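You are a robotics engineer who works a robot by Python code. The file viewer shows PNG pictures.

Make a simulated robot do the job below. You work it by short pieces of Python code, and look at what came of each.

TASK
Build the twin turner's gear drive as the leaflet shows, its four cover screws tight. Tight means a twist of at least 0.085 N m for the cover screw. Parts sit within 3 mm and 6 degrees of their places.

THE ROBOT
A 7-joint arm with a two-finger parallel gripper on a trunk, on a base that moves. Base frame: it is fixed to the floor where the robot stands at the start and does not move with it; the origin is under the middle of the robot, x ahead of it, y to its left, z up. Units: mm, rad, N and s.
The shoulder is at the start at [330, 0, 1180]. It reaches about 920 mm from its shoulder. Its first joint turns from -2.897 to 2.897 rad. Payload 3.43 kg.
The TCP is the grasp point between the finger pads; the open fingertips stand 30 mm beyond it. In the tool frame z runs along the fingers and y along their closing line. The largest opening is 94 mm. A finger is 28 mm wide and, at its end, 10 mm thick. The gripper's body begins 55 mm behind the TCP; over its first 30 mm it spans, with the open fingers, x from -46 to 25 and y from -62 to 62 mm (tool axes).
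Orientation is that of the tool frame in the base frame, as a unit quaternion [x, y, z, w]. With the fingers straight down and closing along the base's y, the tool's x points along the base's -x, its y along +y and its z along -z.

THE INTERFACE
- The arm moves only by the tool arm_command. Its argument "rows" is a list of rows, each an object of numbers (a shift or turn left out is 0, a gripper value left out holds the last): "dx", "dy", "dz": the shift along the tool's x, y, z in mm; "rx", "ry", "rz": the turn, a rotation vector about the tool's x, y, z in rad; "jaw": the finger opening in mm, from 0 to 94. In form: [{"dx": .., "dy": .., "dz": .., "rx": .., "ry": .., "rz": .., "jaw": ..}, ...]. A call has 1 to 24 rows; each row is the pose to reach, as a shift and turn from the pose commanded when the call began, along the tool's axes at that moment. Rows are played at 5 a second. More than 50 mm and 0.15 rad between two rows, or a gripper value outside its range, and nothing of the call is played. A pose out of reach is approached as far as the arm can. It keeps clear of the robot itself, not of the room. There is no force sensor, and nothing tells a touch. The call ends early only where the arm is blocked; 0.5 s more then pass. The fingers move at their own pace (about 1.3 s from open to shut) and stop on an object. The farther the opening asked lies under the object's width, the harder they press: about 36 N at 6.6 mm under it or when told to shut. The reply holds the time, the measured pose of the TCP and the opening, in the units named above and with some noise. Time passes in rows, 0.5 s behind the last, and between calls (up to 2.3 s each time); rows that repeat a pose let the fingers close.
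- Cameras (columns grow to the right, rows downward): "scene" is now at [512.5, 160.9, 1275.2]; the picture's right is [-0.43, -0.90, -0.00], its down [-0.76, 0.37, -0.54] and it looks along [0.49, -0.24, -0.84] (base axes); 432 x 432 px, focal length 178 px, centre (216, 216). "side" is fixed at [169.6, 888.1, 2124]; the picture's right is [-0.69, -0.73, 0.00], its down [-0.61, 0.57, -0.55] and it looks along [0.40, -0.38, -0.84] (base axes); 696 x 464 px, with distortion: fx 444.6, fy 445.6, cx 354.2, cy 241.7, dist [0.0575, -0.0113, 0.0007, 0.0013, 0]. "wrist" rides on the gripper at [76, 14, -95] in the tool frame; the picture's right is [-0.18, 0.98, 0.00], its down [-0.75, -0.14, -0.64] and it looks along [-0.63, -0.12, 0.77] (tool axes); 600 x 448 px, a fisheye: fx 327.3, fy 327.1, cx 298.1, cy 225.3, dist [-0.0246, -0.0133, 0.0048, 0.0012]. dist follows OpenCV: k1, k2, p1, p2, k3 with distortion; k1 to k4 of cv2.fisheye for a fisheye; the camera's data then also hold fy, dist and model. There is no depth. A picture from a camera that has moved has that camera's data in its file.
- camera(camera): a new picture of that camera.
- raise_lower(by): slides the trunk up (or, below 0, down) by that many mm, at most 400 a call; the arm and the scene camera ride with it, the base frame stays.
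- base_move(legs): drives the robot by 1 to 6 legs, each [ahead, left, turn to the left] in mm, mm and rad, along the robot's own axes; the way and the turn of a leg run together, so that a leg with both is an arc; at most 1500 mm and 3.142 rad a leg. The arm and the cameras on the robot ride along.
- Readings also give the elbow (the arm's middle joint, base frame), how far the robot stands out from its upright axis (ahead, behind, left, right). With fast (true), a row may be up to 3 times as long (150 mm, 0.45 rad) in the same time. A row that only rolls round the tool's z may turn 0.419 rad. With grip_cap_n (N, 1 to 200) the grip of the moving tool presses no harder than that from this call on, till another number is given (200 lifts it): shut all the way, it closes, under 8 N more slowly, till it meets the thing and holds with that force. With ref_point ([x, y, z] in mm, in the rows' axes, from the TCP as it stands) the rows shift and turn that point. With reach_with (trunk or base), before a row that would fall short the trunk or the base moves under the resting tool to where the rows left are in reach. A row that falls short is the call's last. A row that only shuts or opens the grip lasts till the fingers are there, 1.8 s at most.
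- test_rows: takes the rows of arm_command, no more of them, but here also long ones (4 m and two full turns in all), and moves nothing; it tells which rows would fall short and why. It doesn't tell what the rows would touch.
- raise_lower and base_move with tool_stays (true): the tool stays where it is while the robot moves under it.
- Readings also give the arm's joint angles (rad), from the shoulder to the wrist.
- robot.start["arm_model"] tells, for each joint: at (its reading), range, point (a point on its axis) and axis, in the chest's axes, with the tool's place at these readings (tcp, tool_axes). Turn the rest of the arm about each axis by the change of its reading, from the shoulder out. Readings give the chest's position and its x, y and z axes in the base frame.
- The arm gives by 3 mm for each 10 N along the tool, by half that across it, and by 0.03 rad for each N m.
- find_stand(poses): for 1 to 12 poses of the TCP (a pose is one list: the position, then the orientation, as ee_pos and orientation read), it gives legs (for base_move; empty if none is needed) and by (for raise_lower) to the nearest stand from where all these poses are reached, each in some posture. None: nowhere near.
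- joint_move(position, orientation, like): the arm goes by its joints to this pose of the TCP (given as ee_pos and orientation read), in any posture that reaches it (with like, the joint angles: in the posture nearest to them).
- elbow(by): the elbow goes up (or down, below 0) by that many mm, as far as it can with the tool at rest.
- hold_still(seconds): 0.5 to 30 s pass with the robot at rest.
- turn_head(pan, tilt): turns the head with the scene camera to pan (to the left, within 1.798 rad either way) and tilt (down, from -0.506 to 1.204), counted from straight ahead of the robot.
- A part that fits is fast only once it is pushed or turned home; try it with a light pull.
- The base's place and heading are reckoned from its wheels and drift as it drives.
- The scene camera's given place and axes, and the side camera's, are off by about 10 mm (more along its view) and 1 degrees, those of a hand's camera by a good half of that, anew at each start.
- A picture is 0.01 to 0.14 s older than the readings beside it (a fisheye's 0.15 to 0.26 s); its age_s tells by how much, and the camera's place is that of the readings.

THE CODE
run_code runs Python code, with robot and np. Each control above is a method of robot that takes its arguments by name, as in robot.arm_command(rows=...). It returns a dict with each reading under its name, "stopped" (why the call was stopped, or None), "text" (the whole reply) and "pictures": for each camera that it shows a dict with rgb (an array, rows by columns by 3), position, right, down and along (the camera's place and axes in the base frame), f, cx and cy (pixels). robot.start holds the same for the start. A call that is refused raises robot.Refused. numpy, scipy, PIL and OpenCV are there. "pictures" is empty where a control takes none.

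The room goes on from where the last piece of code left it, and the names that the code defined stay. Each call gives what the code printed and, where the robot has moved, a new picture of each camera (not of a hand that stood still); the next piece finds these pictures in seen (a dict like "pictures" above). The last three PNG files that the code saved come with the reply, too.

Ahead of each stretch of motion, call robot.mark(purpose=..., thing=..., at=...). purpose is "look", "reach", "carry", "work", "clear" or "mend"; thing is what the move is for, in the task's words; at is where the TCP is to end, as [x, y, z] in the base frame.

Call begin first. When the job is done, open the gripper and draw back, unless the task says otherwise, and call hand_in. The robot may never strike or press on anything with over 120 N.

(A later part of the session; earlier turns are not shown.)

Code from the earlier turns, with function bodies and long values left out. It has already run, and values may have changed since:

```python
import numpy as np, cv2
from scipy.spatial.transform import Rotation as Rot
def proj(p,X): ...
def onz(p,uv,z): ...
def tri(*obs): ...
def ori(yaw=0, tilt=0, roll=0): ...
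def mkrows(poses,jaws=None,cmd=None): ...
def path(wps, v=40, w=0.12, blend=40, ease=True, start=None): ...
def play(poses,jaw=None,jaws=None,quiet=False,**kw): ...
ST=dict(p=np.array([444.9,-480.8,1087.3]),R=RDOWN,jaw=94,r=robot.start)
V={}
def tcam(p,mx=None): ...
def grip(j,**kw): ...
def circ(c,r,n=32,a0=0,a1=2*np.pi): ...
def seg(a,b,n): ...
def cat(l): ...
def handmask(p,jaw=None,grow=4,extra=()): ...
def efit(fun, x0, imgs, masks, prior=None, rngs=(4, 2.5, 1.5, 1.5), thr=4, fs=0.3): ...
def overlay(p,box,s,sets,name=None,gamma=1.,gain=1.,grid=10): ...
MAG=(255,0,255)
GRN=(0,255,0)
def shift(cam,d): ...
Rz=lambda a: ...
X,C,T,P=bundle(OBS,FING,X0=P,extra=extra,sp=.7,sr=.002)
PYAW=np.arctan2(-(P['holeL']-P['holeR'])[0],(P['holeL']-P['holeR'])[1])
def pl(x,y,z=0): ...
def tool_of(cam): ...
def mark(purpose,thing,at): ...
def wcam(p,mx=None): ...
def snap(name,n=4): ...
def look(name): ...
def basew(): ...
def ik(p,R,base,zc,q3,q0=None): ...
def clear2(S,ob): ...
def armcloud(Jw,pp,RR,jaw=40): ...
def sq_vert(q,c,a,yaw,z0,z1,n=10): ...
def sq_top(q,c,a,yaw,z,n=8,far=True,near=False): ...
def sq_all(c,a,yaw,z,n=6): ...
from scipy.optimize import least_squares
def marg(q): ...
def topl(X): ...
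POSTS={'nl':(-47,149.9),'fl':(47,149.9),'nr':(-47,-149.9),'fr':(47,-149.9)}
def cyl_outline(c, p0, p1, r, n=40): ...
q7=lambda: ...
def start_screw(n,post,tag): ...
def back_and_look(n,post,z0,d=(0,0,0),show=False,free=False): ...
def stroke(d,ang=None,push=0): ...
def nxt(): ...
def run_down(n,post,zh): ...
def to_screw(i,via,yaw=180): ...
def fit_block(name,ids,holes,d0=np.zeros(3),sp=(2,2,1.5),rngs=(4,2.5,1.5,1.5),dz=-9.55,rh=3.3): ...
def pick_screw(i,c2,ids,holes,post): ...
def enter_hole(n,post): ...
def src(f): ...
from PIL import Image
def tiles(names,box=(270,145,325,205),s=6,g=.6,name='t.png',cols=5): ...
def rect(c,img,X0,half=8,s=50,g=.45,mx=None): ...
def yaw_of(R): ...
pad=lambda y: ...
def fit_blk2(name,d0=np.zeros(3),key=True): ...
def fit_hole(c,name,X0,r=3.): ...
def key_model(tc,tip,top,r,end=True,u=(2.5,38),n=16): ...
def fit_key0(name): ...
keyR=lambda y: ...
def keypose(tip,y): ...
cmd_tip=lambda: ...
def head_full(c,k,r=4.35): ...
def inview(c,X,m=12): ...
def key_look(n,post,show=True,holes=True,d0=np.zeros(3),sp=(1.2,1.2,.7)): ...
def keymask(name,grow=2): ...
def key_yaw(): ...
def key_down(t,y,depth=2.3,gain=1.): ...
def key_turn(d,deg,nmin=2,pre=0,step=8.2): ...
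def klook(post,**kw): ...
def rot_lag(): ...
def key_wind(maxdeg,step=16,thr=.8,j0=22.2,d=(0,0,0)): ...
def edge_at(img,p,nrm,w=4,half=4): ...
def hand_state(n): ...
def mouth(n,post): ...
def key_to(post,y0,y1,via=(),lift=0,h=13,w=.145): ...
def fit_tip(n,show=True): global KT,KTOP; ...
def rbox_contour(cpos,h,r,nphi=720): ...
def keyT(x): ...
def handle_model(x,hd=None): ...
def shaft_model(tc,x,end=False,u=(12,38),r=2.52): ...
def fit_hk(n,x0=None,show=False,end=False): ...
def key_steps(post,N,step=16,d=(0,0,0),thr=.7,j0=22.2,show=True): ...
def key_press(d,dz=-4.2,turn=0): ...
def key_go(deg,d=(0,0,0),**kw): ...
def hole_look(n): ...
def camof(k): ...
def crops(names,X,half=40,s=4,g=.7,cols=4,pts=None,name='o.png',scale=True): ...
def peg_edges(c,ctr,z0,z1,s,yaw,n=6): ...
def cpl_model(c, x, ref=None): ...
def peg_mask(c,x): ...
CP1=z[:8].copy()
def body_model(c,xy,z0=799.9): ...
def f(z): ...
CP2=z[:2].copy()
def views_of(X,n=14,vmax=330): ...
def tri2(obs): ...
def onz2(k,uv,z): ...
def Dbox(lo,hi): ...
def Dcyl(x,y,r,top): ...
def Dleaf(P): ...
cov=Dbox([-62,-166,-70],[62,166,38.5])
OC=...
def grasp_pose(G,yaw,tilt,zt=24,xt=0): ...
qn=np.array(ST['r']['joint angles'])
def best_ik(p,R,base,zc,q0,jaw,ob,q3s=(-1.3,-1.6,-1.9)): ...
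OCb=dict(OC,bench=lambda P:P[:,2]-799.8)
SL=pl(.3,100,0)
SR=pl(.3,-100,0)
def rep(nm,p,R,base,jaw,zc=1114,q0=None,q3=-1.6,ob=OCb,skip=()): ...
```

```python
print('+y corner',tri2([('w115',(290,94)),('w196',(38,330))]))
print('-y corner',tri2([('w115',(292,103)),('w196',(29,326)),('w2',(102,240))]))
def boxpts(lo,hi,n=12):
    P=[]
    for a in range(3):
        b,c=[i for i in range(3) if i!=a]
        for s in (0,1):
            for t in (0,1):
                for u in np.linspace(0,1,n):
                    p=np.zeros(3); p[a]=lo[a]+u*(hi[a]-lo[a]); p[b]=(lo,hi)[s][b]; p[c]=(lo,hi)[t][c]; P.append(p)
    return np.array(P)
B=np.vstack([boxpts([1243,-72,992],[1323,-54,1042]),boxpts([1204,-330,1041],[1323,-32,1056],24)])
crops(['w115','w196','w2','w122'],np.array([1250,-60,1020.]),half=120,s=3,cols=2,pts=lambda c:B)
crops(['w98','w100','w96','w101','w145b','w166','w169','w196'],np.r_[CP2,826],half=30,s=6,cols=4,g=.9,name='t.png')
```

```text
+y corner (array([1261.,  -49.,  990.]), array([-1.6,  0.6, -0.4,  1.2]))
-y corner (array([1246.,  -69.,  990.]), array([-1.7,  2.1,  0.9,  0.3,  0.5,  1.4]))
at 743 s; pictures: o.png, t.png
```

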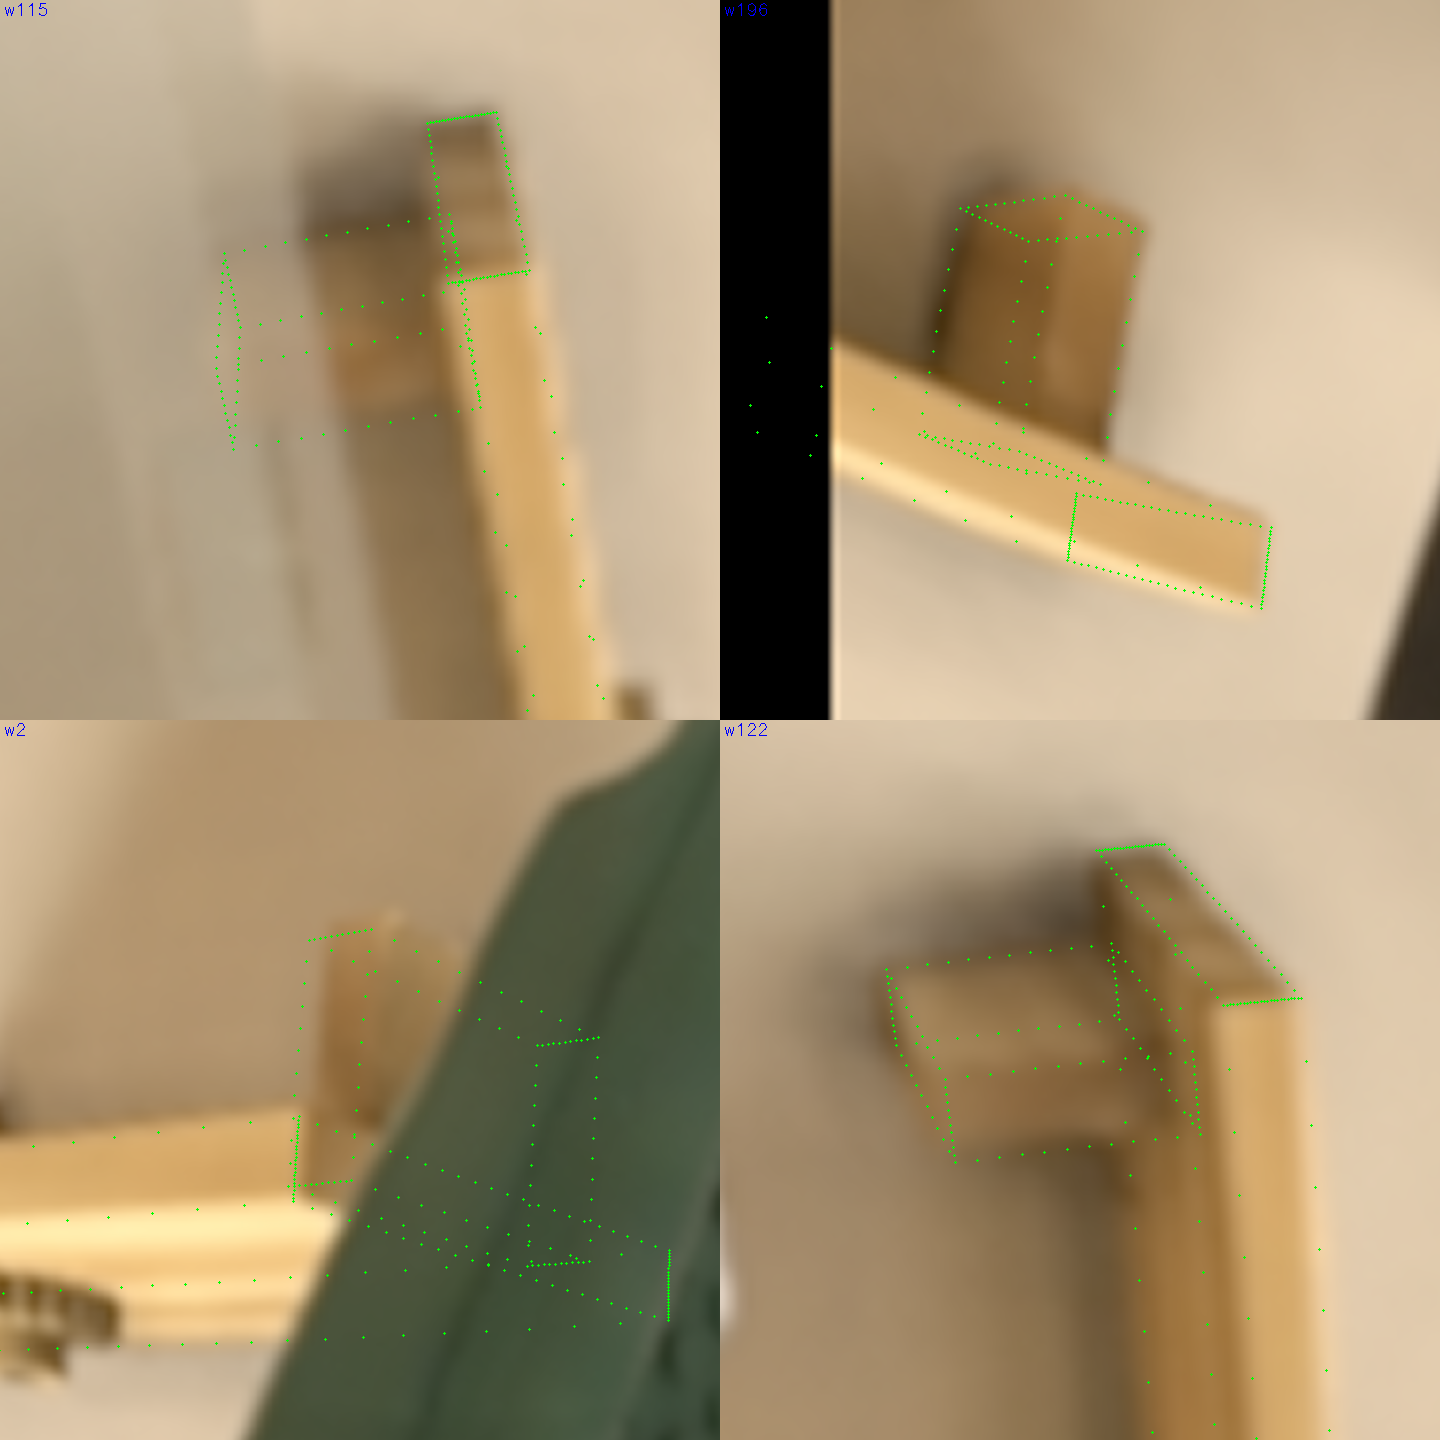

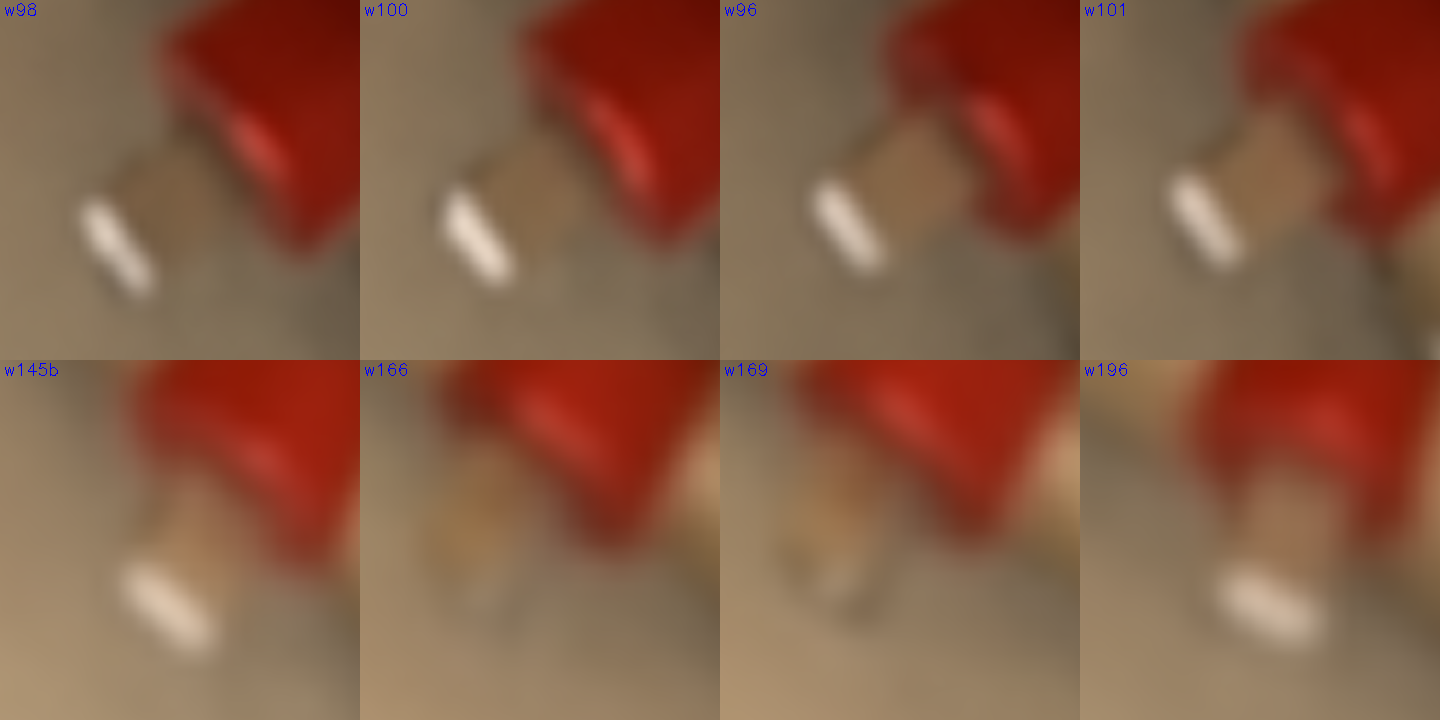

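```python
OC['brk']=Dbox([1244,-73,989],[1330,-50,1045]); OCb=dict(OC,bench=lambda P:P[:,2]-799.8)
b0=basew(); print(b0, ST['r']['chest position'], qn)
for q3 in (-1.5,-1.7,-1.9):
    for yw,tl in ((45,10),(48.5,10),(48.5,12),(53,12)): rep(('c1',q3,yw,tl),*grasp_pose([858.3,77.3,829],yw,tl,30.9),b0,22,q0=np.r_[qn[:6],-2.8],q3=q3,skip=('finger',))
for yw in (-91,-1,89): rep(('R',yw),*grasp_pose(SR+[0,0,71],yw,12,30.9),b0,12,q0=np.r_[qn[:6],-1.8-np.radians(yw)],skip=('finger',))
base=np.array([196,-440,.12])
for tl in (-48,-52,-56):
    for yw in (198,205,212): rep(('c2',tl,yw),*grasp_pose([1266,0,820],yw,tl,22),base,38,skip=('finger',))
# tumbler check from recent pictures
for k in ('w212','w216','w199'):
    pass
crops(['w212','w216','w199','w170','w165','w191'],np.array([884,162,930.]),half=150,s=1.5 and 2,cols=3,pts=lambda c:np.vstack([circ(np.array([884,162,958.]),38.5,60)[0],circ(np.array([884,162,900.]),38.5,30)[0]]))
```

```text
[  43.592 -349.24     0.192] [385.0, -275.2, 1116.8] [ 0.862  1.651 -1.747  1.178 -1.314  1.648  0.49 ]
   ('c1', -1.5, 45, 10) [0.25, 1.43, -1.5, 1.26, -1.8, 1.44, -2.72] m0.28 [(9, 'cover', 'body'), (9, 'purple', 'body'), (57, 'screws', 'body')]
   ('c1', -1.5, 48.5, 10) [0.25, 1.43, -1.5, 1.26, -1.79, 1.43, -2.79] m0.22 [(9, 'cover', 'body'), (12, 'purple', 'body'), (56, 'screws', 'body')]
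   ('c1', -1.5, 48.5, 12) [0.27, 1.42, -1.5, 1.3, -1.81, 1.4, -2.77] m0.23 [(8, 'cover', 'body'), (15, 'purple', 'body'), (57, 'screws', 'body')]
   ('c1', -1.5, 53, 12) [0.28, 1.42, -1.5, 1.29, -1.79, 1.4, -2.86] m0.14 [(8, 'cover', 'body'), (18, 'purple', 'body'), (55, 'screws', 'body')]
   ('c1', -1.7, 45, 10) [0.24, 1.56, -1.7, 1.26, -1.61, 1.29, -2.7] m0.30 [(9, 'cover', 'body'), (9, 'purple', 'body'), (57, 'screws', 'body')]
   ('c1', -1.7, 48.5, 10) [0.24, 1.56, -1.7, 1.26, -1.6, 1.28, -2.77] m0.23 [(9, 'cover', 'body'), (12, 'purple', 'body'), (56, 'screws', 'body')]
   ('c1', -1.7, 48.5, 12) [0.26, 1.56, -1.7, 1.29, -1.63, 1.25, -2.75] m0.26 [(8, 'cover', 'body'), (15, 'purple', 'body'), (57, 'screws', 'body')]
   ('c1', -1.7, 53, 12) [0.27, 1.56, -1.7, 1.29, -1.61, 1.24, -2.84] m0.16 [(8, 'cover', 'body'), (18, 'purple', 'body'), (55, 'screws', 'body')]
   ('c1', -1.9, 45, 10) [0.21, 1.69, -1.9, 1.26, -1.42, 1.14, -2.71] m0.29 [(9, 'cover', 'body'), (9, 'purple', 'body'), (57, 'screws', 'body')]
   ('c1', -1.9, 48.5, 10) [0.21, 1.69, -1.9, 1.26, -1.41, 1.13, -2.78] m0.22 [(9, 'cover', 'body'), (12, 'purple', 'body'), (56, 'screws', 'body')]
   ('c1', -1.9, 48.5, 12) [0.23, 1.69, -1.9, 1.3, -1.44, 1.1, -2.75] m0.25 [(8, 'cover', 'body'), (15, 'purple', 'body'), (57, 'screws', 'body')]
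   ('c1', -1.9, 53, 12) [0.24, 1.69, -1.9, 1.29, -1.42, 1.09, -2.85] m0.16 [(8, 'cover', 'body'), (18, 'purple', 'body'), (55, 'screws', 'body')]
   ('R', -91) [0.52, 1.75, -1.6, 1.78, -1.42, 1.71, -0.11] m0.29 [(111, 'cover', 'body'), (121, 'screws', 'body'), (144, 'purple', 'cam')]
   ('R', -1) [0.66, 1.85, -1.6, 2.02, -1.54, 1.42, -1.56] m0.31 [(105, 'screws', 'body'), (111, 'cover', 'body'), (207, 'purple', 'body')]
   ('R', 89) [0.8, 1.77, -1.6, 1.96, -1.35, 1.26, -3.37] m-0.36 [(105, 'screws', 'body'), (111, 'cover', 'body'), (182, 'key', 'cam')]
   ('c2', -48, 198) [-0.15, 1.41, -1.6, 0.38, -2.04, 0.65, 0.59] m0.35 [(7, 'brk', 'cam'), (21, 'shelf', 'wrist'), (22, 'leaf', 'body')]
   ('c2', -48, 205) [-0.1, 1.39, -1.6, 0.42, -1.9, 0.59, 0.38] m0.38 [(4, 'brk', 'cam'), (20, 'shelf', 'wrist'), (29, 'leaf', 'body')]
   ('c2', -48, 212) [-0.07, 1.37, -1.6, 0.41, -1.69, 0.54, 0.09] m0.37 [(2, 'brk', 'cam'), (28, 'shelf', 'fore'), (37, 'leaf', 'body')]
   ('c2', -52, 198) [-0.11, 1.4, -1.6, 0.51, -2.21, 0.63, 0.76] m0.47 [(3, 'brk', 'cam'), (23, 'leaf', 'body'), (31, 'bench', 'body')]
   ('c2', -52, 205) [-0.05, 1.39, -1.6, 0.53, -2.06, 0.55, 0.54] m0.49 [(-1, 'brk', 'cam'), (28, 'shelf', 'wrist'), (31, 'bench', 'body')]
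   ('c2', -52, 212) [-0.02, 1.36, -1.6, 0.51, -1.82, 0.48, 0.22] m0.47 [(-5, 'brk', 'cam'), (31, 'bench', 'body'), (33, 'shelf', 'fore')]
   ('c2', -56, 198) [-0.07, 1.39, -1.6, 0.6, -2.38, 0.62, 0.92] m0.48 [(7, 'brk', 'cam'), (24, 'leaf', 'body'), (25, 'bench', 'body')]
   ('c2', -56, 205) [-0.02, 1.38, -1.6, 0.62, -2.24, 0.52, 0.7] m0.58 [(1, 'brk', 'cam'), (25, 'bench', 'body'), (33, 'leaf', 'body')]
   ('c2', -56, 212) [0.01, 1.35, -1.6, 0.59, -1.97, 0.42, 0.36] m0.55 [(-5, 'brk', 'cam'), (25, 'bench', 'body'), (36, 'key', 'elbow')]
at 743 s; pictures: o.png
```

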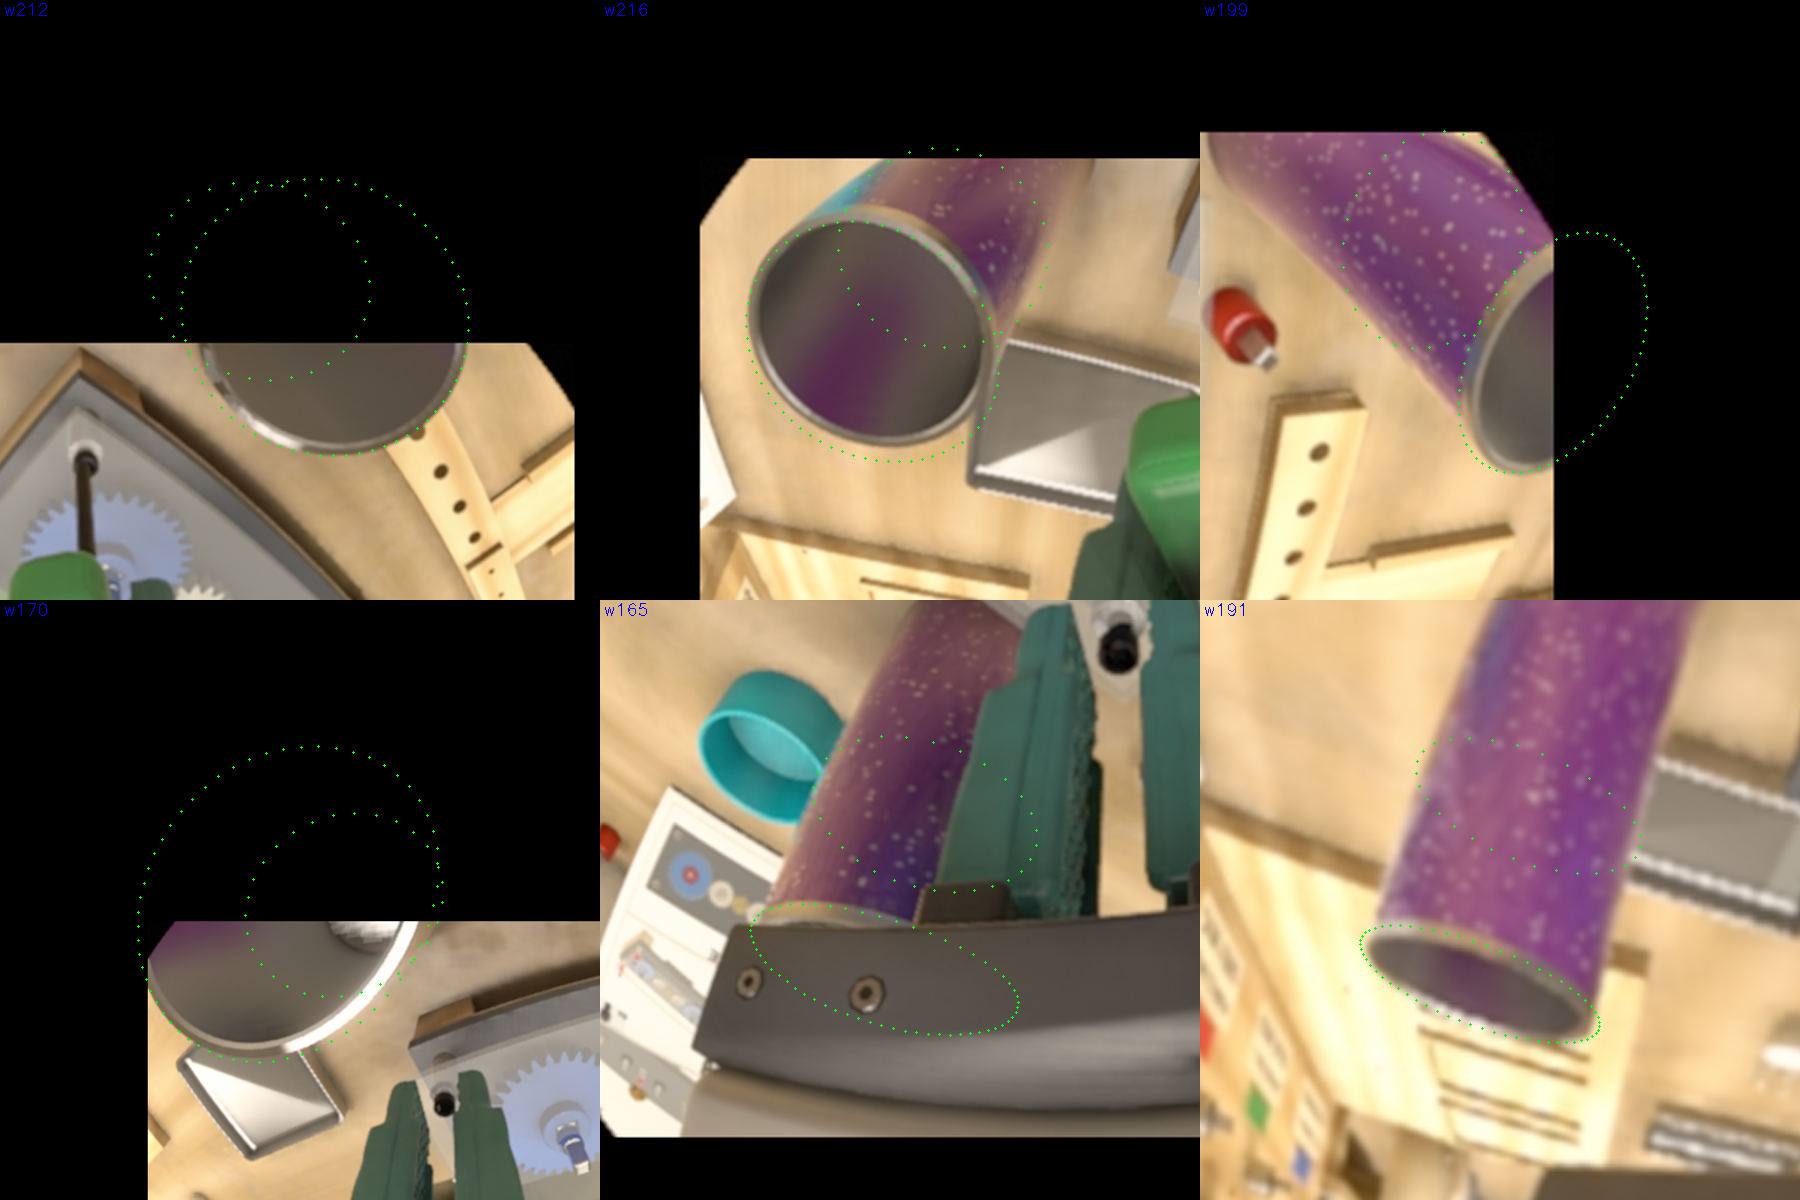

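```python
def simpath(P,jaw,q3=-1.7,ob=OCb,base=None,zc=None,q0=None,step=1,skip=()):
    q_=np.array(ST['r']['joint angles']) if q0 is None else q0; zc=ST['r']['chest position'][2] if zc is None else zc; base=basew() if base is None else base
    for i,(p,R) in enumerate(P):
        o=ik(p,R,base,zc,q3,q_); q_=o[0]; S=armcloud(*o[2:],jaw); [S.pop(k) for k in skip]; c=clear2(S,ob)
        if i%step==0 or i==len(P)-1: print('  ',i,np.round(p).tolist(),np.round(q_,2).tolist(),'%.1f'%o[1],sorted([(v[0],k,v[1]) for k,v in c.items()])[:2])
    return q_
off=np.array([2.6,-1.2,-1.2]); G1=np.array([CP1[0],CP1[1],829.]); pg,Rg=grasp_pose(G1,48.5,12,30.9); p0=ST['p'].copy(); R0=ST['R']
Pa=[(p0+[0,0,z],R0) for z in (12,36)]
W=[(p0+[0,2,60],ori(183,14)),(np.array([885,-220,985.]),ori(255,13)),(np.array([855,-100,975.]),ori(330,12)),(np.array([846,10,945.]),ori(395,12)),(pg+[-3,-5,48]-off,ori(408.5,12)),(pg+[0,0,26]-off,ori(408.5,12))]
P=Pa+path(W,v=42,w=.26,blend=20,start=Pa[-1]); print(len(P)); simpath(P,24)
```

```text
22
   0 [906.0, -307.0, 924.0] [0.87, 1.65, -1.7, 1.2, -1.33, 1.68, 0.5] 0.0 [(11, 'key', 'finger'), (63, 'block', 'finger')]
   1 [906.0, -307.0, 948.0] [0.87, 1.7, -1.7, 1.19, -1.29, 1.7, 0.5] 0.0 [(11, 'key', 'finger'), (87, 'block', 'finger')]
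   2 [905.0, -302.0, 970.0] [0.85, 1.74, -1.7, 1.18, -1.26, 1.74, 0.45] 0.0 [(16, 'key', 'finger'), (109, 'block', 'finger')]
   3 [902.0, -288.0, 975.0] [0.82, 1.75, -1.7, 1.21, -1.29, 1.75, 0.25] 0.0 [(20, 'key', 'finger'), (114, 'block', 'finger')]
   4 [898.0, -271.0, 978.0] [0.79, 1.77, -1.7, 1.25, -1.32, 1.75, 0.07] 0.0 [(25, 'key', 'finger'), (116, 'block', 'finger')]
   5 [893.0, -254.0, 980.0] [0.77, 1.79, -1.7, 1.3, -1.35, 1.74, -0.12] 0.0 [(34, 'key', 'finger'), (119, 'block', 'finger')]
   6 [889.0, -237.0, 983.0] [0.75, 1.81, -1.7, 1.34, -1.38, 1.72, -0.3] 0.0 [(46, 'key', 'finger'), (110, 'cover', 'finger')]
   7 [885.0, -220.0, 984.0] [0.73, 1.83, -1.7, 1.39, -1.4, 1.69, -0.48] 0.0 [(63, 'key', 'finger'), (98, 'cover', 'finger')]
   8 [879.0, -197.0, 983.0] [0.7, 1.84, -1.7, 1.44, -1.42, 1.66, -0.65] 0.0 [(84, 'cover', 'finger'), (87, 'key', 'finger')]
   9 [874.0, -174.0, 981.0] [0.67, 1.85, -1.7, 1.48, -1.44, 1.62, -0.83] 0.0 [(72, 'cover', 'finger'), (81, 'screws', 'finger')]
   10 [868.0, -151.0, 979.0] [0.64, 1.86, -1.7, 1.52, -1.46, 1.58, -1.01] 0.0 [(65, 'cover', 'finger'), (71, 'screws', 'finger')]
   11 [862.0, -128.0, 977.0] [0.62, 1.86, -1.7, 1.56, -1.48, 1.53, -1.2] 0.0 [(60, 'cover', 'finger'), (64, 'screws', 'finger')]
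   12 [857.0, -105.0, 975.0] [0.59, 1.86, -1.7, 1.58, -1.49, 1.48, -1.39] 0.0 [(57, 'cover', 'finger'), (63, 'screws', 'finger')]
   13 [853.0, -82.0, 970.0] [0.56, 1.85, -1.7, 1.59, -1.5, 1.43, -1.6] 0.0 [(54, 'cover', 'finger'), (69, 'screws', 'finger')]
   14 [852.0, -57.0, 963.0] [0.53, 1.83, -1.7, 1.58, -1.51, 1.39, -1.82] 0.0 [(52, 'cover', 'finger'), (82, 'screws', 'finger')]
   15 [850.0, -33.0, 957.0] [0.49, 1.81, -1.7, 1.56, -1.51, 1.35, -2.05] 0.0 [(45, 'cover', 'finger'), (100, 'screws', 'finger')]
   16 [848.0, -9.0, 950.0] [0.45, 1.78, -1.7, 1.53, -1.51, 1.31, -2.29] 0.0 [(35, 'cover', 'finger'), (95, 'block', 'finger')]
   17 [846.0, 17.0, 940.0] [0.4, 1.75, -1.7, 1.48, -1.5, 1.29, -2.51] 0.0 [(26, 'cover', 'finger'), (72, 'purple', 'body')]
   18 [848.0, 52.0, 919.0] [0.32, 1.69, -1.7, 1.39, -1.53, 1.28, -2.66] 0.0 [(22, 'cover', 'finger'), (40, 'purple', 'body')]
   19 [850.0, 71.0, 899.0] [0.27, 1.64, -1.7, 1.33, -1.56, 1.27, -2.73] 0.0 [(19, 'cover', 'finger'), (20, 'purple', 'body')]
   20 [851.0, 73.0, 888.0] [0.26, 1.61, -1.7, 1.31, -1.58, 1.26, -2.74] 0.0 [(16, 'purple', 'body'), (19, 'cover', 'finger')]
   21 [851.0, 74.0, 886.0] [0.26, 1.61, -1.7, 1.31, -1.58, 1.26, -2.74] 0.0 [(16, 'purple', 'body'), (18, 'cover', 'finger')]
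at 743 s; pictures: none, as the robot has not moved
```

```python
mark('clear','hex key',p0+[0,0,60]); grip(35,quiet=True)
mark('reach','coupler',pg)
play(P,jaws=[35]*3+[24]*(len(P)-3),fast=True); n=nxt(); look(n); print(n)
def fit_cpl(n,x,show=True,free_yaw=True,sp=(2,2,1)):
    c=wcam(V[n]); sg=np.r_[sp,.05]
    def f(d): q=shift(c,np.r_[d[:3],0,0,0]); y=x.copy(); y[7]+=d[3]; return [(q,*cpl_model(q,y,ref=x))]
    d,info=efit(f,np.zeros(4),[V[n]['f32']],[handmask(V[n],grow=1)],prior=lambda d:d/sg,rngs=(5,3,2,1.5)); c2=C[n]=f(d)[0][0]; tp,tR=tool_of(c2)
    print('shift',d[:3],'peg yaw',np.degrees(x[7]+d[3]),info['n'],info['med'],'tool-cmd',tp-ST['p'])
    if show:
        uv=proj(c2,[np.r_[x[:2],x[2]+20]])[0].astype(int); overlay(c2,(uv[0]-55,max(uv[1]-55,0),uv[0]+55,max(uv[1]-55,0)+110),8,[(proj(c2,f(d)[0][1]),MAG)],name='o.png',grid=10,gamma=.8)
    return c2,x[7]+d[3]
c2,py=fit_cpl(n,CP1)
```

```text
t 748.2 ee [853.199  74.262 885.2  ] ee-cmd [ 1.793  0.568 -1.225] rot [0.0, 0.007, -0.0] jaw 23.4 q [0.26, 1.56, -1.64, 1.3, -1.64, 1.31, -2.75] 
 t 748.7 ee [853.449  75.15  884.4  ] ee-cmd [ 2.042  1.456 -2.025] rot [0.0, 0.007, -0.0] jaw 23.4 q [0.26, 1.56, -1.64, 1.3, -1.64, 1.31, -2.75] 
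w226
shift [ 0.455 -1.159 -0.295] peg yaw 47.8462118015488 [71] [0.23] tool-cmd [ 2.517 -0.776 -1.909]
at 749 s; pictures: scene, wrist, side, o.png
```

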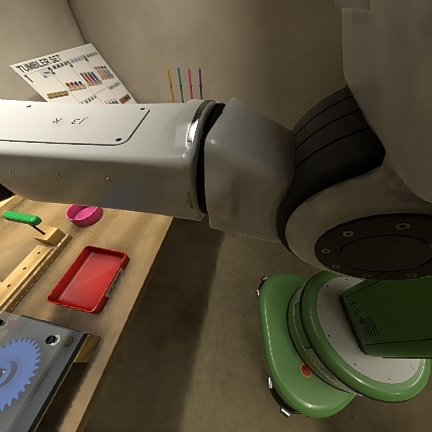

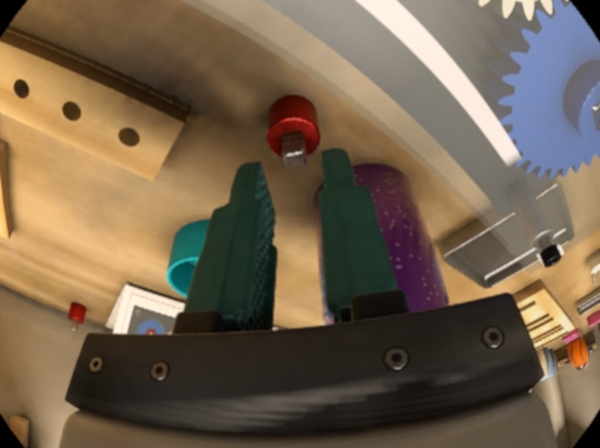

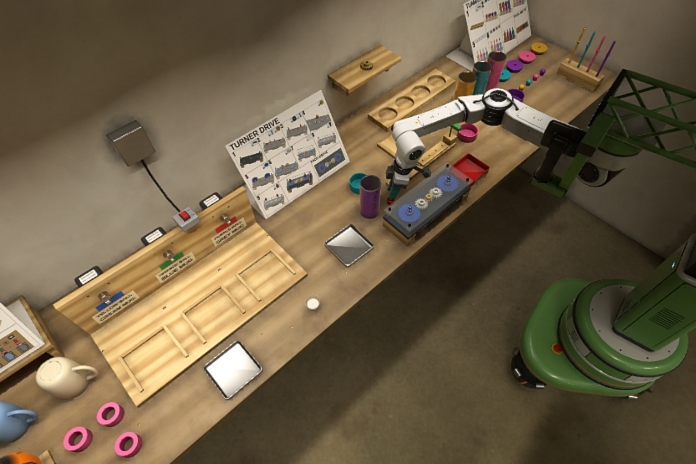

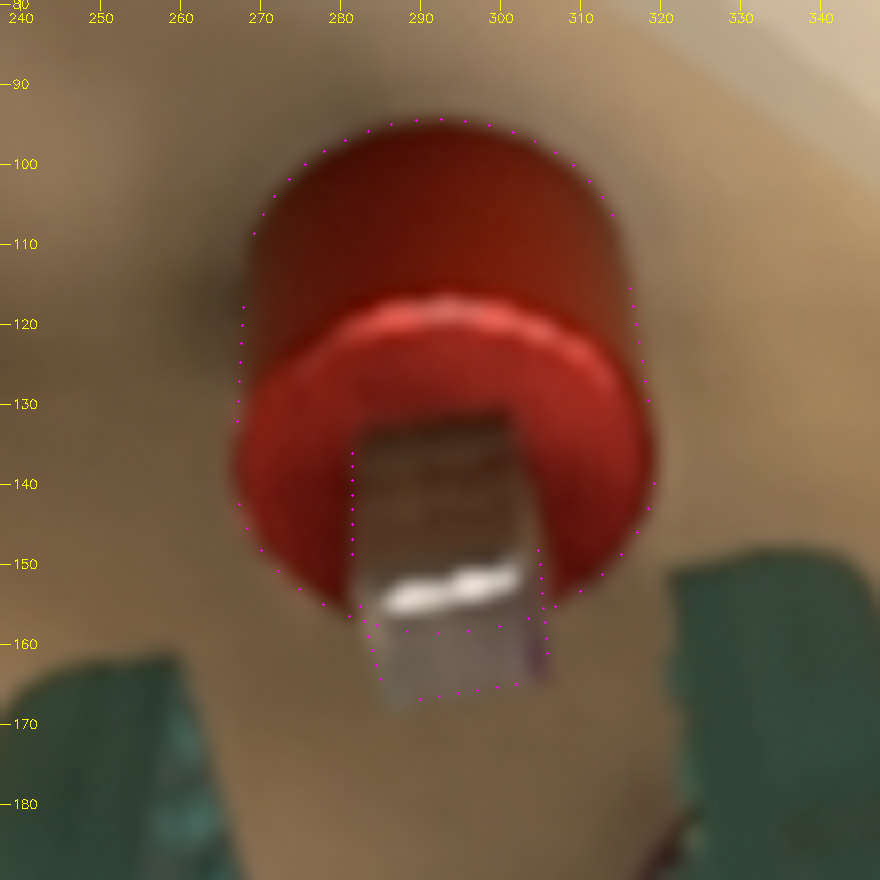

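```python
tp,tR=tool_of(c2); d=pg-tp+[0,0,-.5]; print(d); p0=ST['p'].copy(); R0=ST['R']
play([(p0+[d[0],d[1],d[2]*s],R0) for s in(.3,.7,.95,1,1)],jaws=[24,22,18,18,0]); n=nxt(); look(n); print(n)
c2,py=fit_cpl(n,CP1); tp,tR=tool_of(c2); print('bottom centre in tool',tR.T@(np.r_[CP1[:3]]-tp),'axis',tR.T@[0,0,-1])
```

```text
[  0.083  -0.424 -25.791]
 t 750.5 ee [852.517  74.601 859.1  ] ee-cmd [ 1.028  1.331 -1.534] rot [0.001, 0.001, -0.003] jaw 8.8 q [0.26, 1.53, -1.66, 1.3, -1.67, 1.28, -2.74] 
 t 751.0 ee [852.411  74.506 859.1  ] ee-cmd [ 0.922  1.237 -1.534] rot [0.001, 0.001, -0.003] jaw 8.8 q [0.26, 1.53, -1.66, 1.3, -1.67, 1.28, -2.74] 
w227
shift [ 1.946 -1.152 -0.698] peg yaw 48.49879872652668 [18] [0.19] tool-cmd [ 3.085 -0.531 -2.202]
bottom centre in tool [ 6.235  0.068 57.849] axis [ 0.207 -0.003  0.978]
at 751 s; pictures: scene, wrist, side, o.png
```

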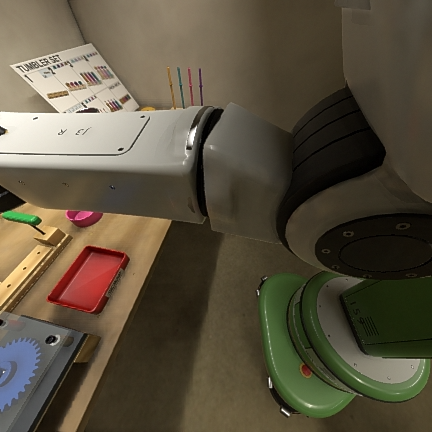

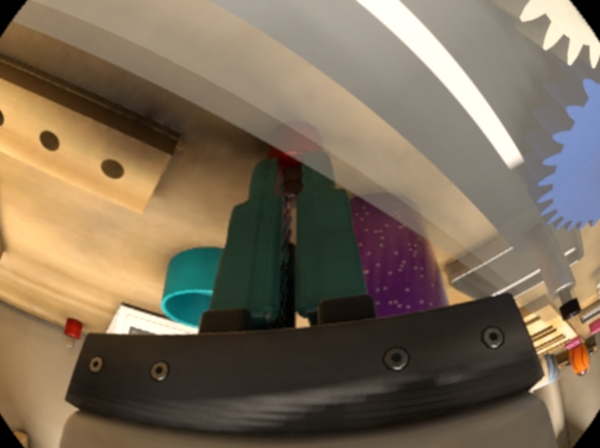

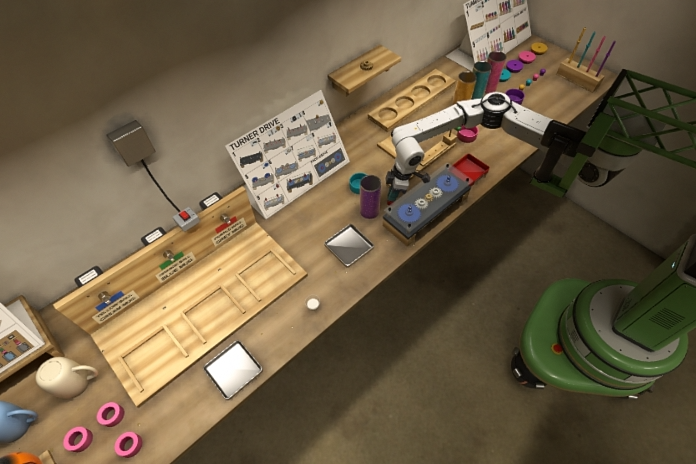

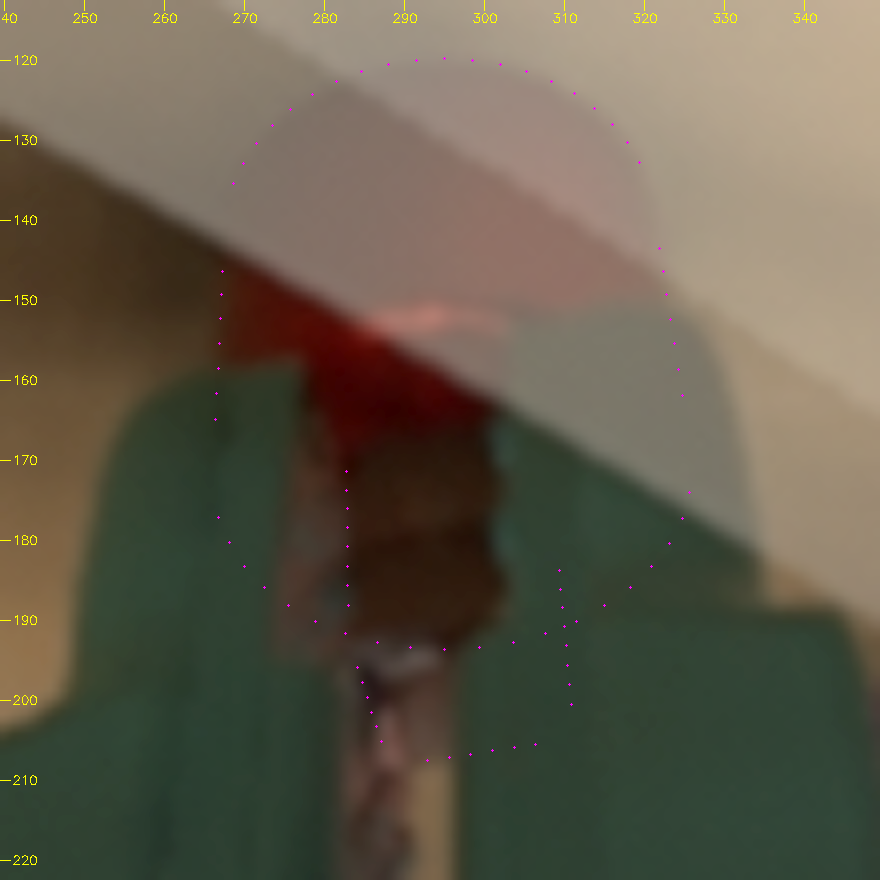

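```python
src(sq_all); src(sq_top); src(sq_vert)
T=[]
for k,S_ in (('w182',SR),('w186s',SR),('w188',SR),('w222',SR),('w194',SR),('w165',SL),('w169',SL),('w164b',SL),('w216',SL),('w206',SL)):
    o=rect(camof(k),V[k]['f32'],S_+[0,0,57],half=9,s=16,g=.8); cv2.putText(o,k,(3,15),0,.55,(255,0,0),1)
    for i in range(4):
        a=Rz(PYAW+np.pi/2*i)@[3.9,3.9,0]; cv2.circle(o,(int(144-a[1]*16),int(144-a[0]*16)),2,(0,255,0),-1)
    T.append(o)
Image.fromarray(np.vstack([np.hstack(T[:5]),np.hstack(T[5:])])).save('o.png')
```

```text
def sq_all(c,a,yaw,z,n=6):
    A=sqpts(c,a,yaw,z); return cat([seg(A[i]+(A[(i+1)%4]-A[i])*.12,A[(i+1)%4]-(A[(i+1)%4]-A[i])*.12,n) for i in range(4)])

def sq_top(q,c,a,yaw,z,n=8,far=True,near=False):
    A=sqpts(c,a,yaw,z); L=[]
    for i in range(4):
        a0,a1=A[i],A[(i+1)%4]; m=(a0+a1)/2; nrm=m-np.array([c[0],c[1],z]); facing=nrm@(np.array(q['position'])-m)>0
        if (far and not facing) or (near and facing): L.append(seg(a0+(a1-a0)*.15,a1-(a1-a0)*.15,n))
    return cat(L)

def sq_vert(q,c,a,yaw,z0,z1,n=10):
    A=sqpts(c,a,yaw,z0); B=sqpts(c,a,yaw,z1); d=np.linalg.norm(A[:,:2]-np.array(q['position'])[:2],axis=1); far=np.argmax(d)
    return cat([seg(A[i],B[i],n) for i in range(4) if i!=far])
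at 751 s; pictures: o.png
```

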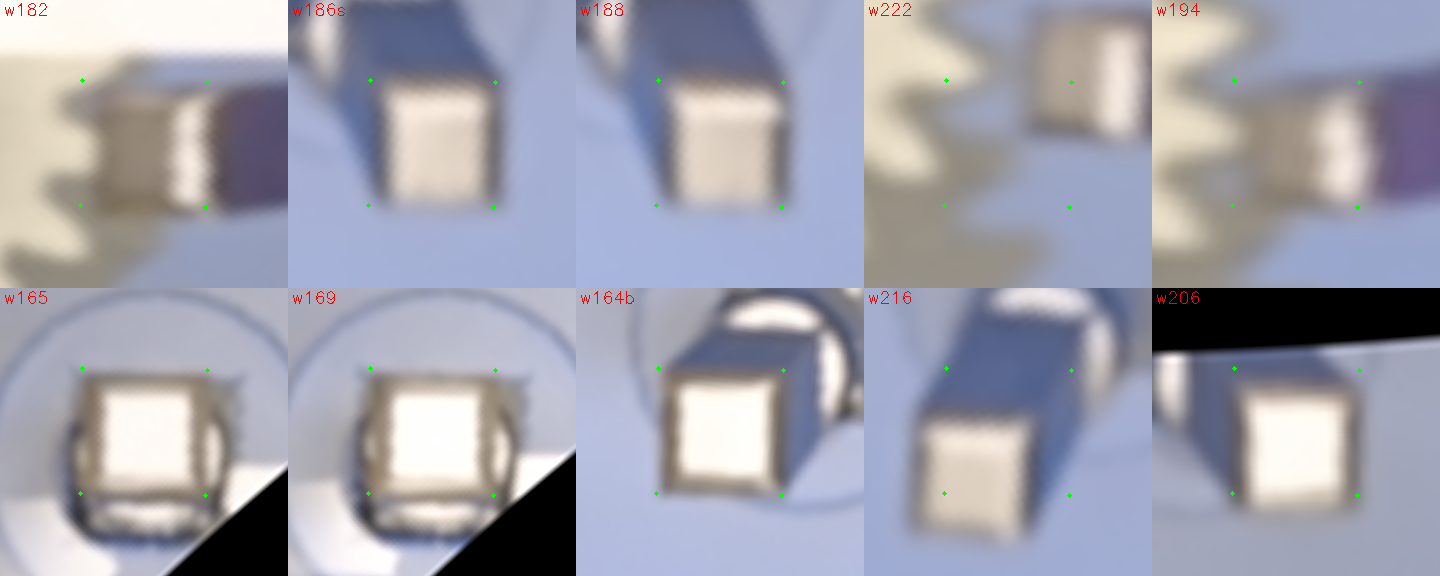

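```python
SR=pl(.2,-100.4,0); SL=pl(.2,99.8,0)
CBT=np.array([6.2,0,58.3]); cpose=lambda b,y,t=12:(np.array(b,float)-ori(y,t).apply(CBT),ori(y,t))
off=np.array([2.5,-1.2,-1.5]); b0_=ST['p']+ST['R'].apply(CBT); tg=SR+[0,0,67]
mark('carry','coupler',cpose(SR+[0,0,42],-.7)[0])
W=[cpose(b0_+[0,-2,25],408.5),cpose(b0_+[-6,-40,105],398),cpose([825,-30,945],380),cpose(tg+[8,6,22]-off,360.5),cpose(tg-off,359.3)]
P=[cpose(b0_+[0,0,5],408.5)]; P+=path(W,v=42,w=.145,blend=20,start=P[0]); print(len(P),np.round([p+R.apply(CBT) for p,R in P]).tolist()); simpath(P,10,step=2)
txt=robot.test_rows(rows=mkrows(P))['text']; print(txt)
if 'every row' in txt: play(P,jaw=0); n=nxt(); look(n); snap(n,8); print(n)
```

```text
11 [[856.0, 78.0, 807.0], [855.0, 73.0, 832.0], [852.0, 56.0, 870.0], [848.0, 35.0, 906.0], [838.0, 6.0, 925.0], [825.0, -25.0, 942.0], [795.0, -49.0, 948.0], [760.0, -70.0, 951.0], [740.0, -83.0, 943.0], [736.0, -87.0, 931.0], [735.0, -87.0, 930.0]]
   0 [851.0, 73.0, 866.0] [0.27, 1.56, -1.7, 1.31, -1.63, 1.25, -2.73] 0.0 [(14, 'cover', 'body'), (16, 'purple', 'body')]
   2 [848.0, 51.0, 928.0] [0.32, 1.7, -1.7, 1.4, -1.52, 1.28, -2.62] 0.0 [(30, 'cover', 'finger'), (45, 'purple', 'body')]
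   4 [833.0, 3.0, 984.0] [0.45, 1.86, -1.7, 1.55, -1.42, 1.3, -2.36] 0.0 [(53, 'cover', 'finger'), (103, 'purple', 'finger')]
   6 [789.0, -50.0, 1006.0] [0.58, 2.01, -1.7, 1.78, -1.36, 1.28, -2.0] 0.0 [(73, 'cover', 'finger'), (94, 'screws', 'finger')]
   8 [734.0, -83.0, 1001.0] [0.66, 2.1, -1.7, 2.0, -1.34, 1.23, -1.65] 0.0 [(68, 'cover', 'finger'), (78, 'screws', 'finger')]
   10 [729.0, -87.0, 989.0] [0.66, 2.06, -1.7, 2.02, -1.39, 1.24, -1.6] 0.0 [(55, 'cover', 'finger'), (64, 'screws', 'finger')]
every row is in reach
 t 753.3 ee [731.782 -84.429 986.2  ] ee-cmd [ 2.732  2.445 -2.319] rot [0.003, 0.001, 0.001] jaw 8.8 q [0.66, 1.81, -1.51, 2.01, -1.53, 1.52, -1.58] 
 t 753.8 ee [731.799 -84.129 986.4  ] ee-cmd [ 2.749  2.744 -2.119] rot [0.005, 0.001, 0.003] jaw 8.8 q [0.66, 1.81, -1.51, 2.01, -1.53, 1.52, -1.58] 
w228
at 754 s; pictures: scene, wrist, side
```

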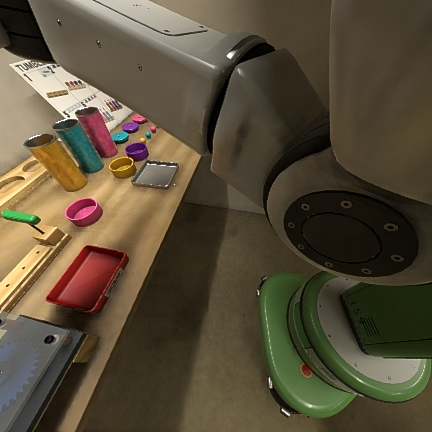

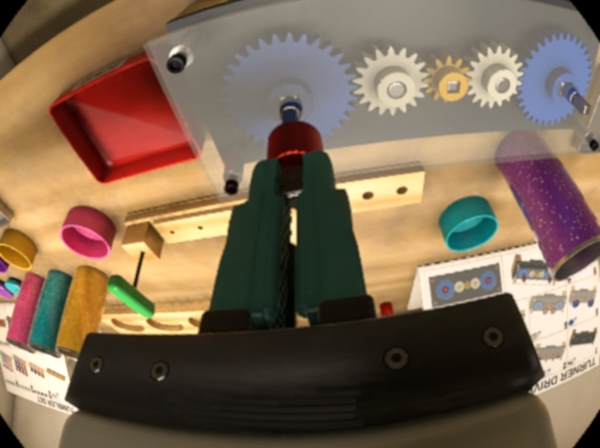

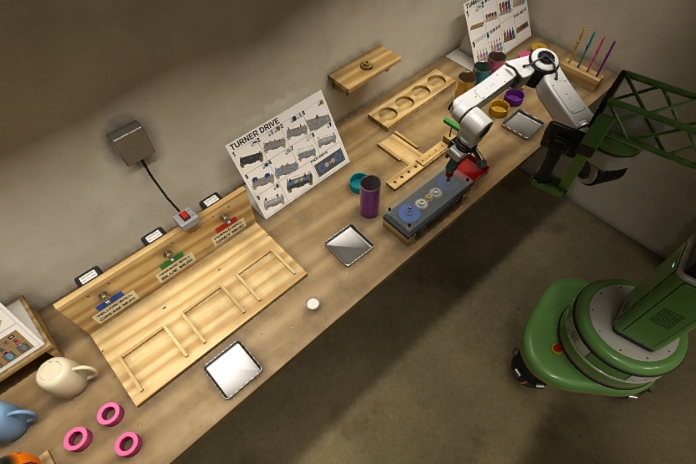

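```python
def cpl_hand_model(tc,b,ax,full=False):
    X,T=cyl_outline(tc,b-ax*.3,b-ax*23.5,13.0,n=72); k=np.r_[24:len(X)] if not full else np.r_[0:len(X)]; return X[k],T[k]
def fit_cpl_hand(n,b0,ax,sg=(1,1,.5),show=True,full=False,mask=None):
    tc=tcam(V[n]); e1=np.cross([0,1,0],ax); e1/=np.linalg.norm(e1); B=np.c_[e1,[0,1,0],ax]
    f=lambda x:[(tc,*cpl_hand_model(tc,b0+B@x,ax,full))]
    x,info=efit(f,np.zeros(3),[V[n]['f32']],[handmask(V[n],grow=1) if mask is None else mask],prior=lambda x:x/sg,rngs=(3,2,1.5,1.2)); print('in hand change',x,info['n'],info['med']); return b0+B@x
def cmask(n,b,ax):
    tc=tcam(V[n]); m=np.zeros((448,600),np.uint8); e1=np.cross([0,1,0],ax); t=np.linspace(0,2*np.pi,40)[:,None]
    P=np.vstack([b-ax*h+13.6*(np.cos(t)*e1+np.sin(t)*np.array([0,1,0])) for h in(0,24)]+[b-ax*40+7*(np.cos(t)*e1+np.sin(t)*np.array([0,1,0]))])
    cv2.fillConvexPoly(m,cv2.convexHull(np.ascontiguousarray(np.round(proj(tc,P)).astype(np.int32))),1); return cv2.dilate(m,np.ones((3,3),np.uint8))>0
SY=np.radians(-.6)
def shaft_edges(q,S_,top=True):
    A=[S_+Rz(SY+np.pi/2*i)@[3.9,3.9,0] for i in range(4)]; v=q['position']-S_; w=np.array([-v[1],v[0],0]); o=np.argsort([(a-S_)@w for a in A]); return A,o
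def cpl_look(n,S_,box=None,show=True,sp=(1.5,1.5,1.),d0=np.zeros(3),top=False):
    c=wcam(V[n]); ks=[k for k in POSTS if inview(c,pl(*POSTS[k],42),8)]; m=handmask(V[n],grow=1)|cmask(n,CBT,CAX); sg=np.r_[sp,.004,.004,.004]; x0=np.r_[d0,0,0,0]
    A,o=shaft_edges(c,S_); sh=cat([seg(A[i]+[0,0,43],A[i]+[0,0,55.5],14) for i in(o[0],o[-1])])
    f=lambda x:[(shift(c,x),*cat([head_full(c,k) for k in ks]+[sh]))]
    x,info=efit(f,x0.copy(),[V[n]['f32']],[m],prior=lambda x:(x-x0)/sg,rngs=(4,2.5,1.5,1.5)); c2=C[n]=shift(c,x); tp,tR=tool_of(c2); b=tp+tR@CBT; t=b-S_-[0,0,0]; tc=tcam(V[n])
    print(n,ks,'shift',x,info['n'],info['med'],'\n  bottom-shaft',t,'b-cmd',b-ST['p']-ST['R'].apply(CBT),'axis',tR@CAX,'yaw',yaw_of(Rot.from_matrix(tR)),'jaw',ST['r']['grip_width'])
    if show:
        uv=proj(tc,[CBT])[0].astype(int); box=box or (uv[0]-45,uv[1]-55,uv[0]+45,uv[1]+35)
        overlay(c2,box,10,[(proj(c2,np.vstack([sh[0],sq_all(S_[:2],7.8,SY,S_[2]+57)[0],circ(S_+[0,0,42],5,24)[0]])),GRN),(proj(tc,cpl_hand_model(tc,CBT,CAX)[0]),MAG)],name='t.png',grid=10,gamma=.7)
    return t
CAX=np.array([.207,0,.978]); CAX/=np.linalg.norm(CAX)
CBT=fit_cpl_hand(n,CBT,CAX); print(CBT); t=cpl_look(n,SR)
c2=C[n]; overlay(c2,(150,20,600,220),3,[(proj(c2,cat([head_full(c2,k) for k in POSTS])[0]),GRN)],name='o.png',grid=20,gamma=.7)
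```

```text
in hand change [-0.159 -0.011 -0.451] [31] [0.09]
[ 5.951 -0.011 57.892]
w228 ['nr', 'fr'] shift [-1.773 -1.003  0.675 -0.003 -0.005 -0.003] [118] [0.22] 
  bottom-shaft [-0.578  2.067 68.247] b-cmd [ 1.763  0.88  -0.704] axis [ 0.003  0.001 -1.   ] yaw -0.6860411638853559 jaw 8.8
at 754 s; pictures: t.png, o.png
```

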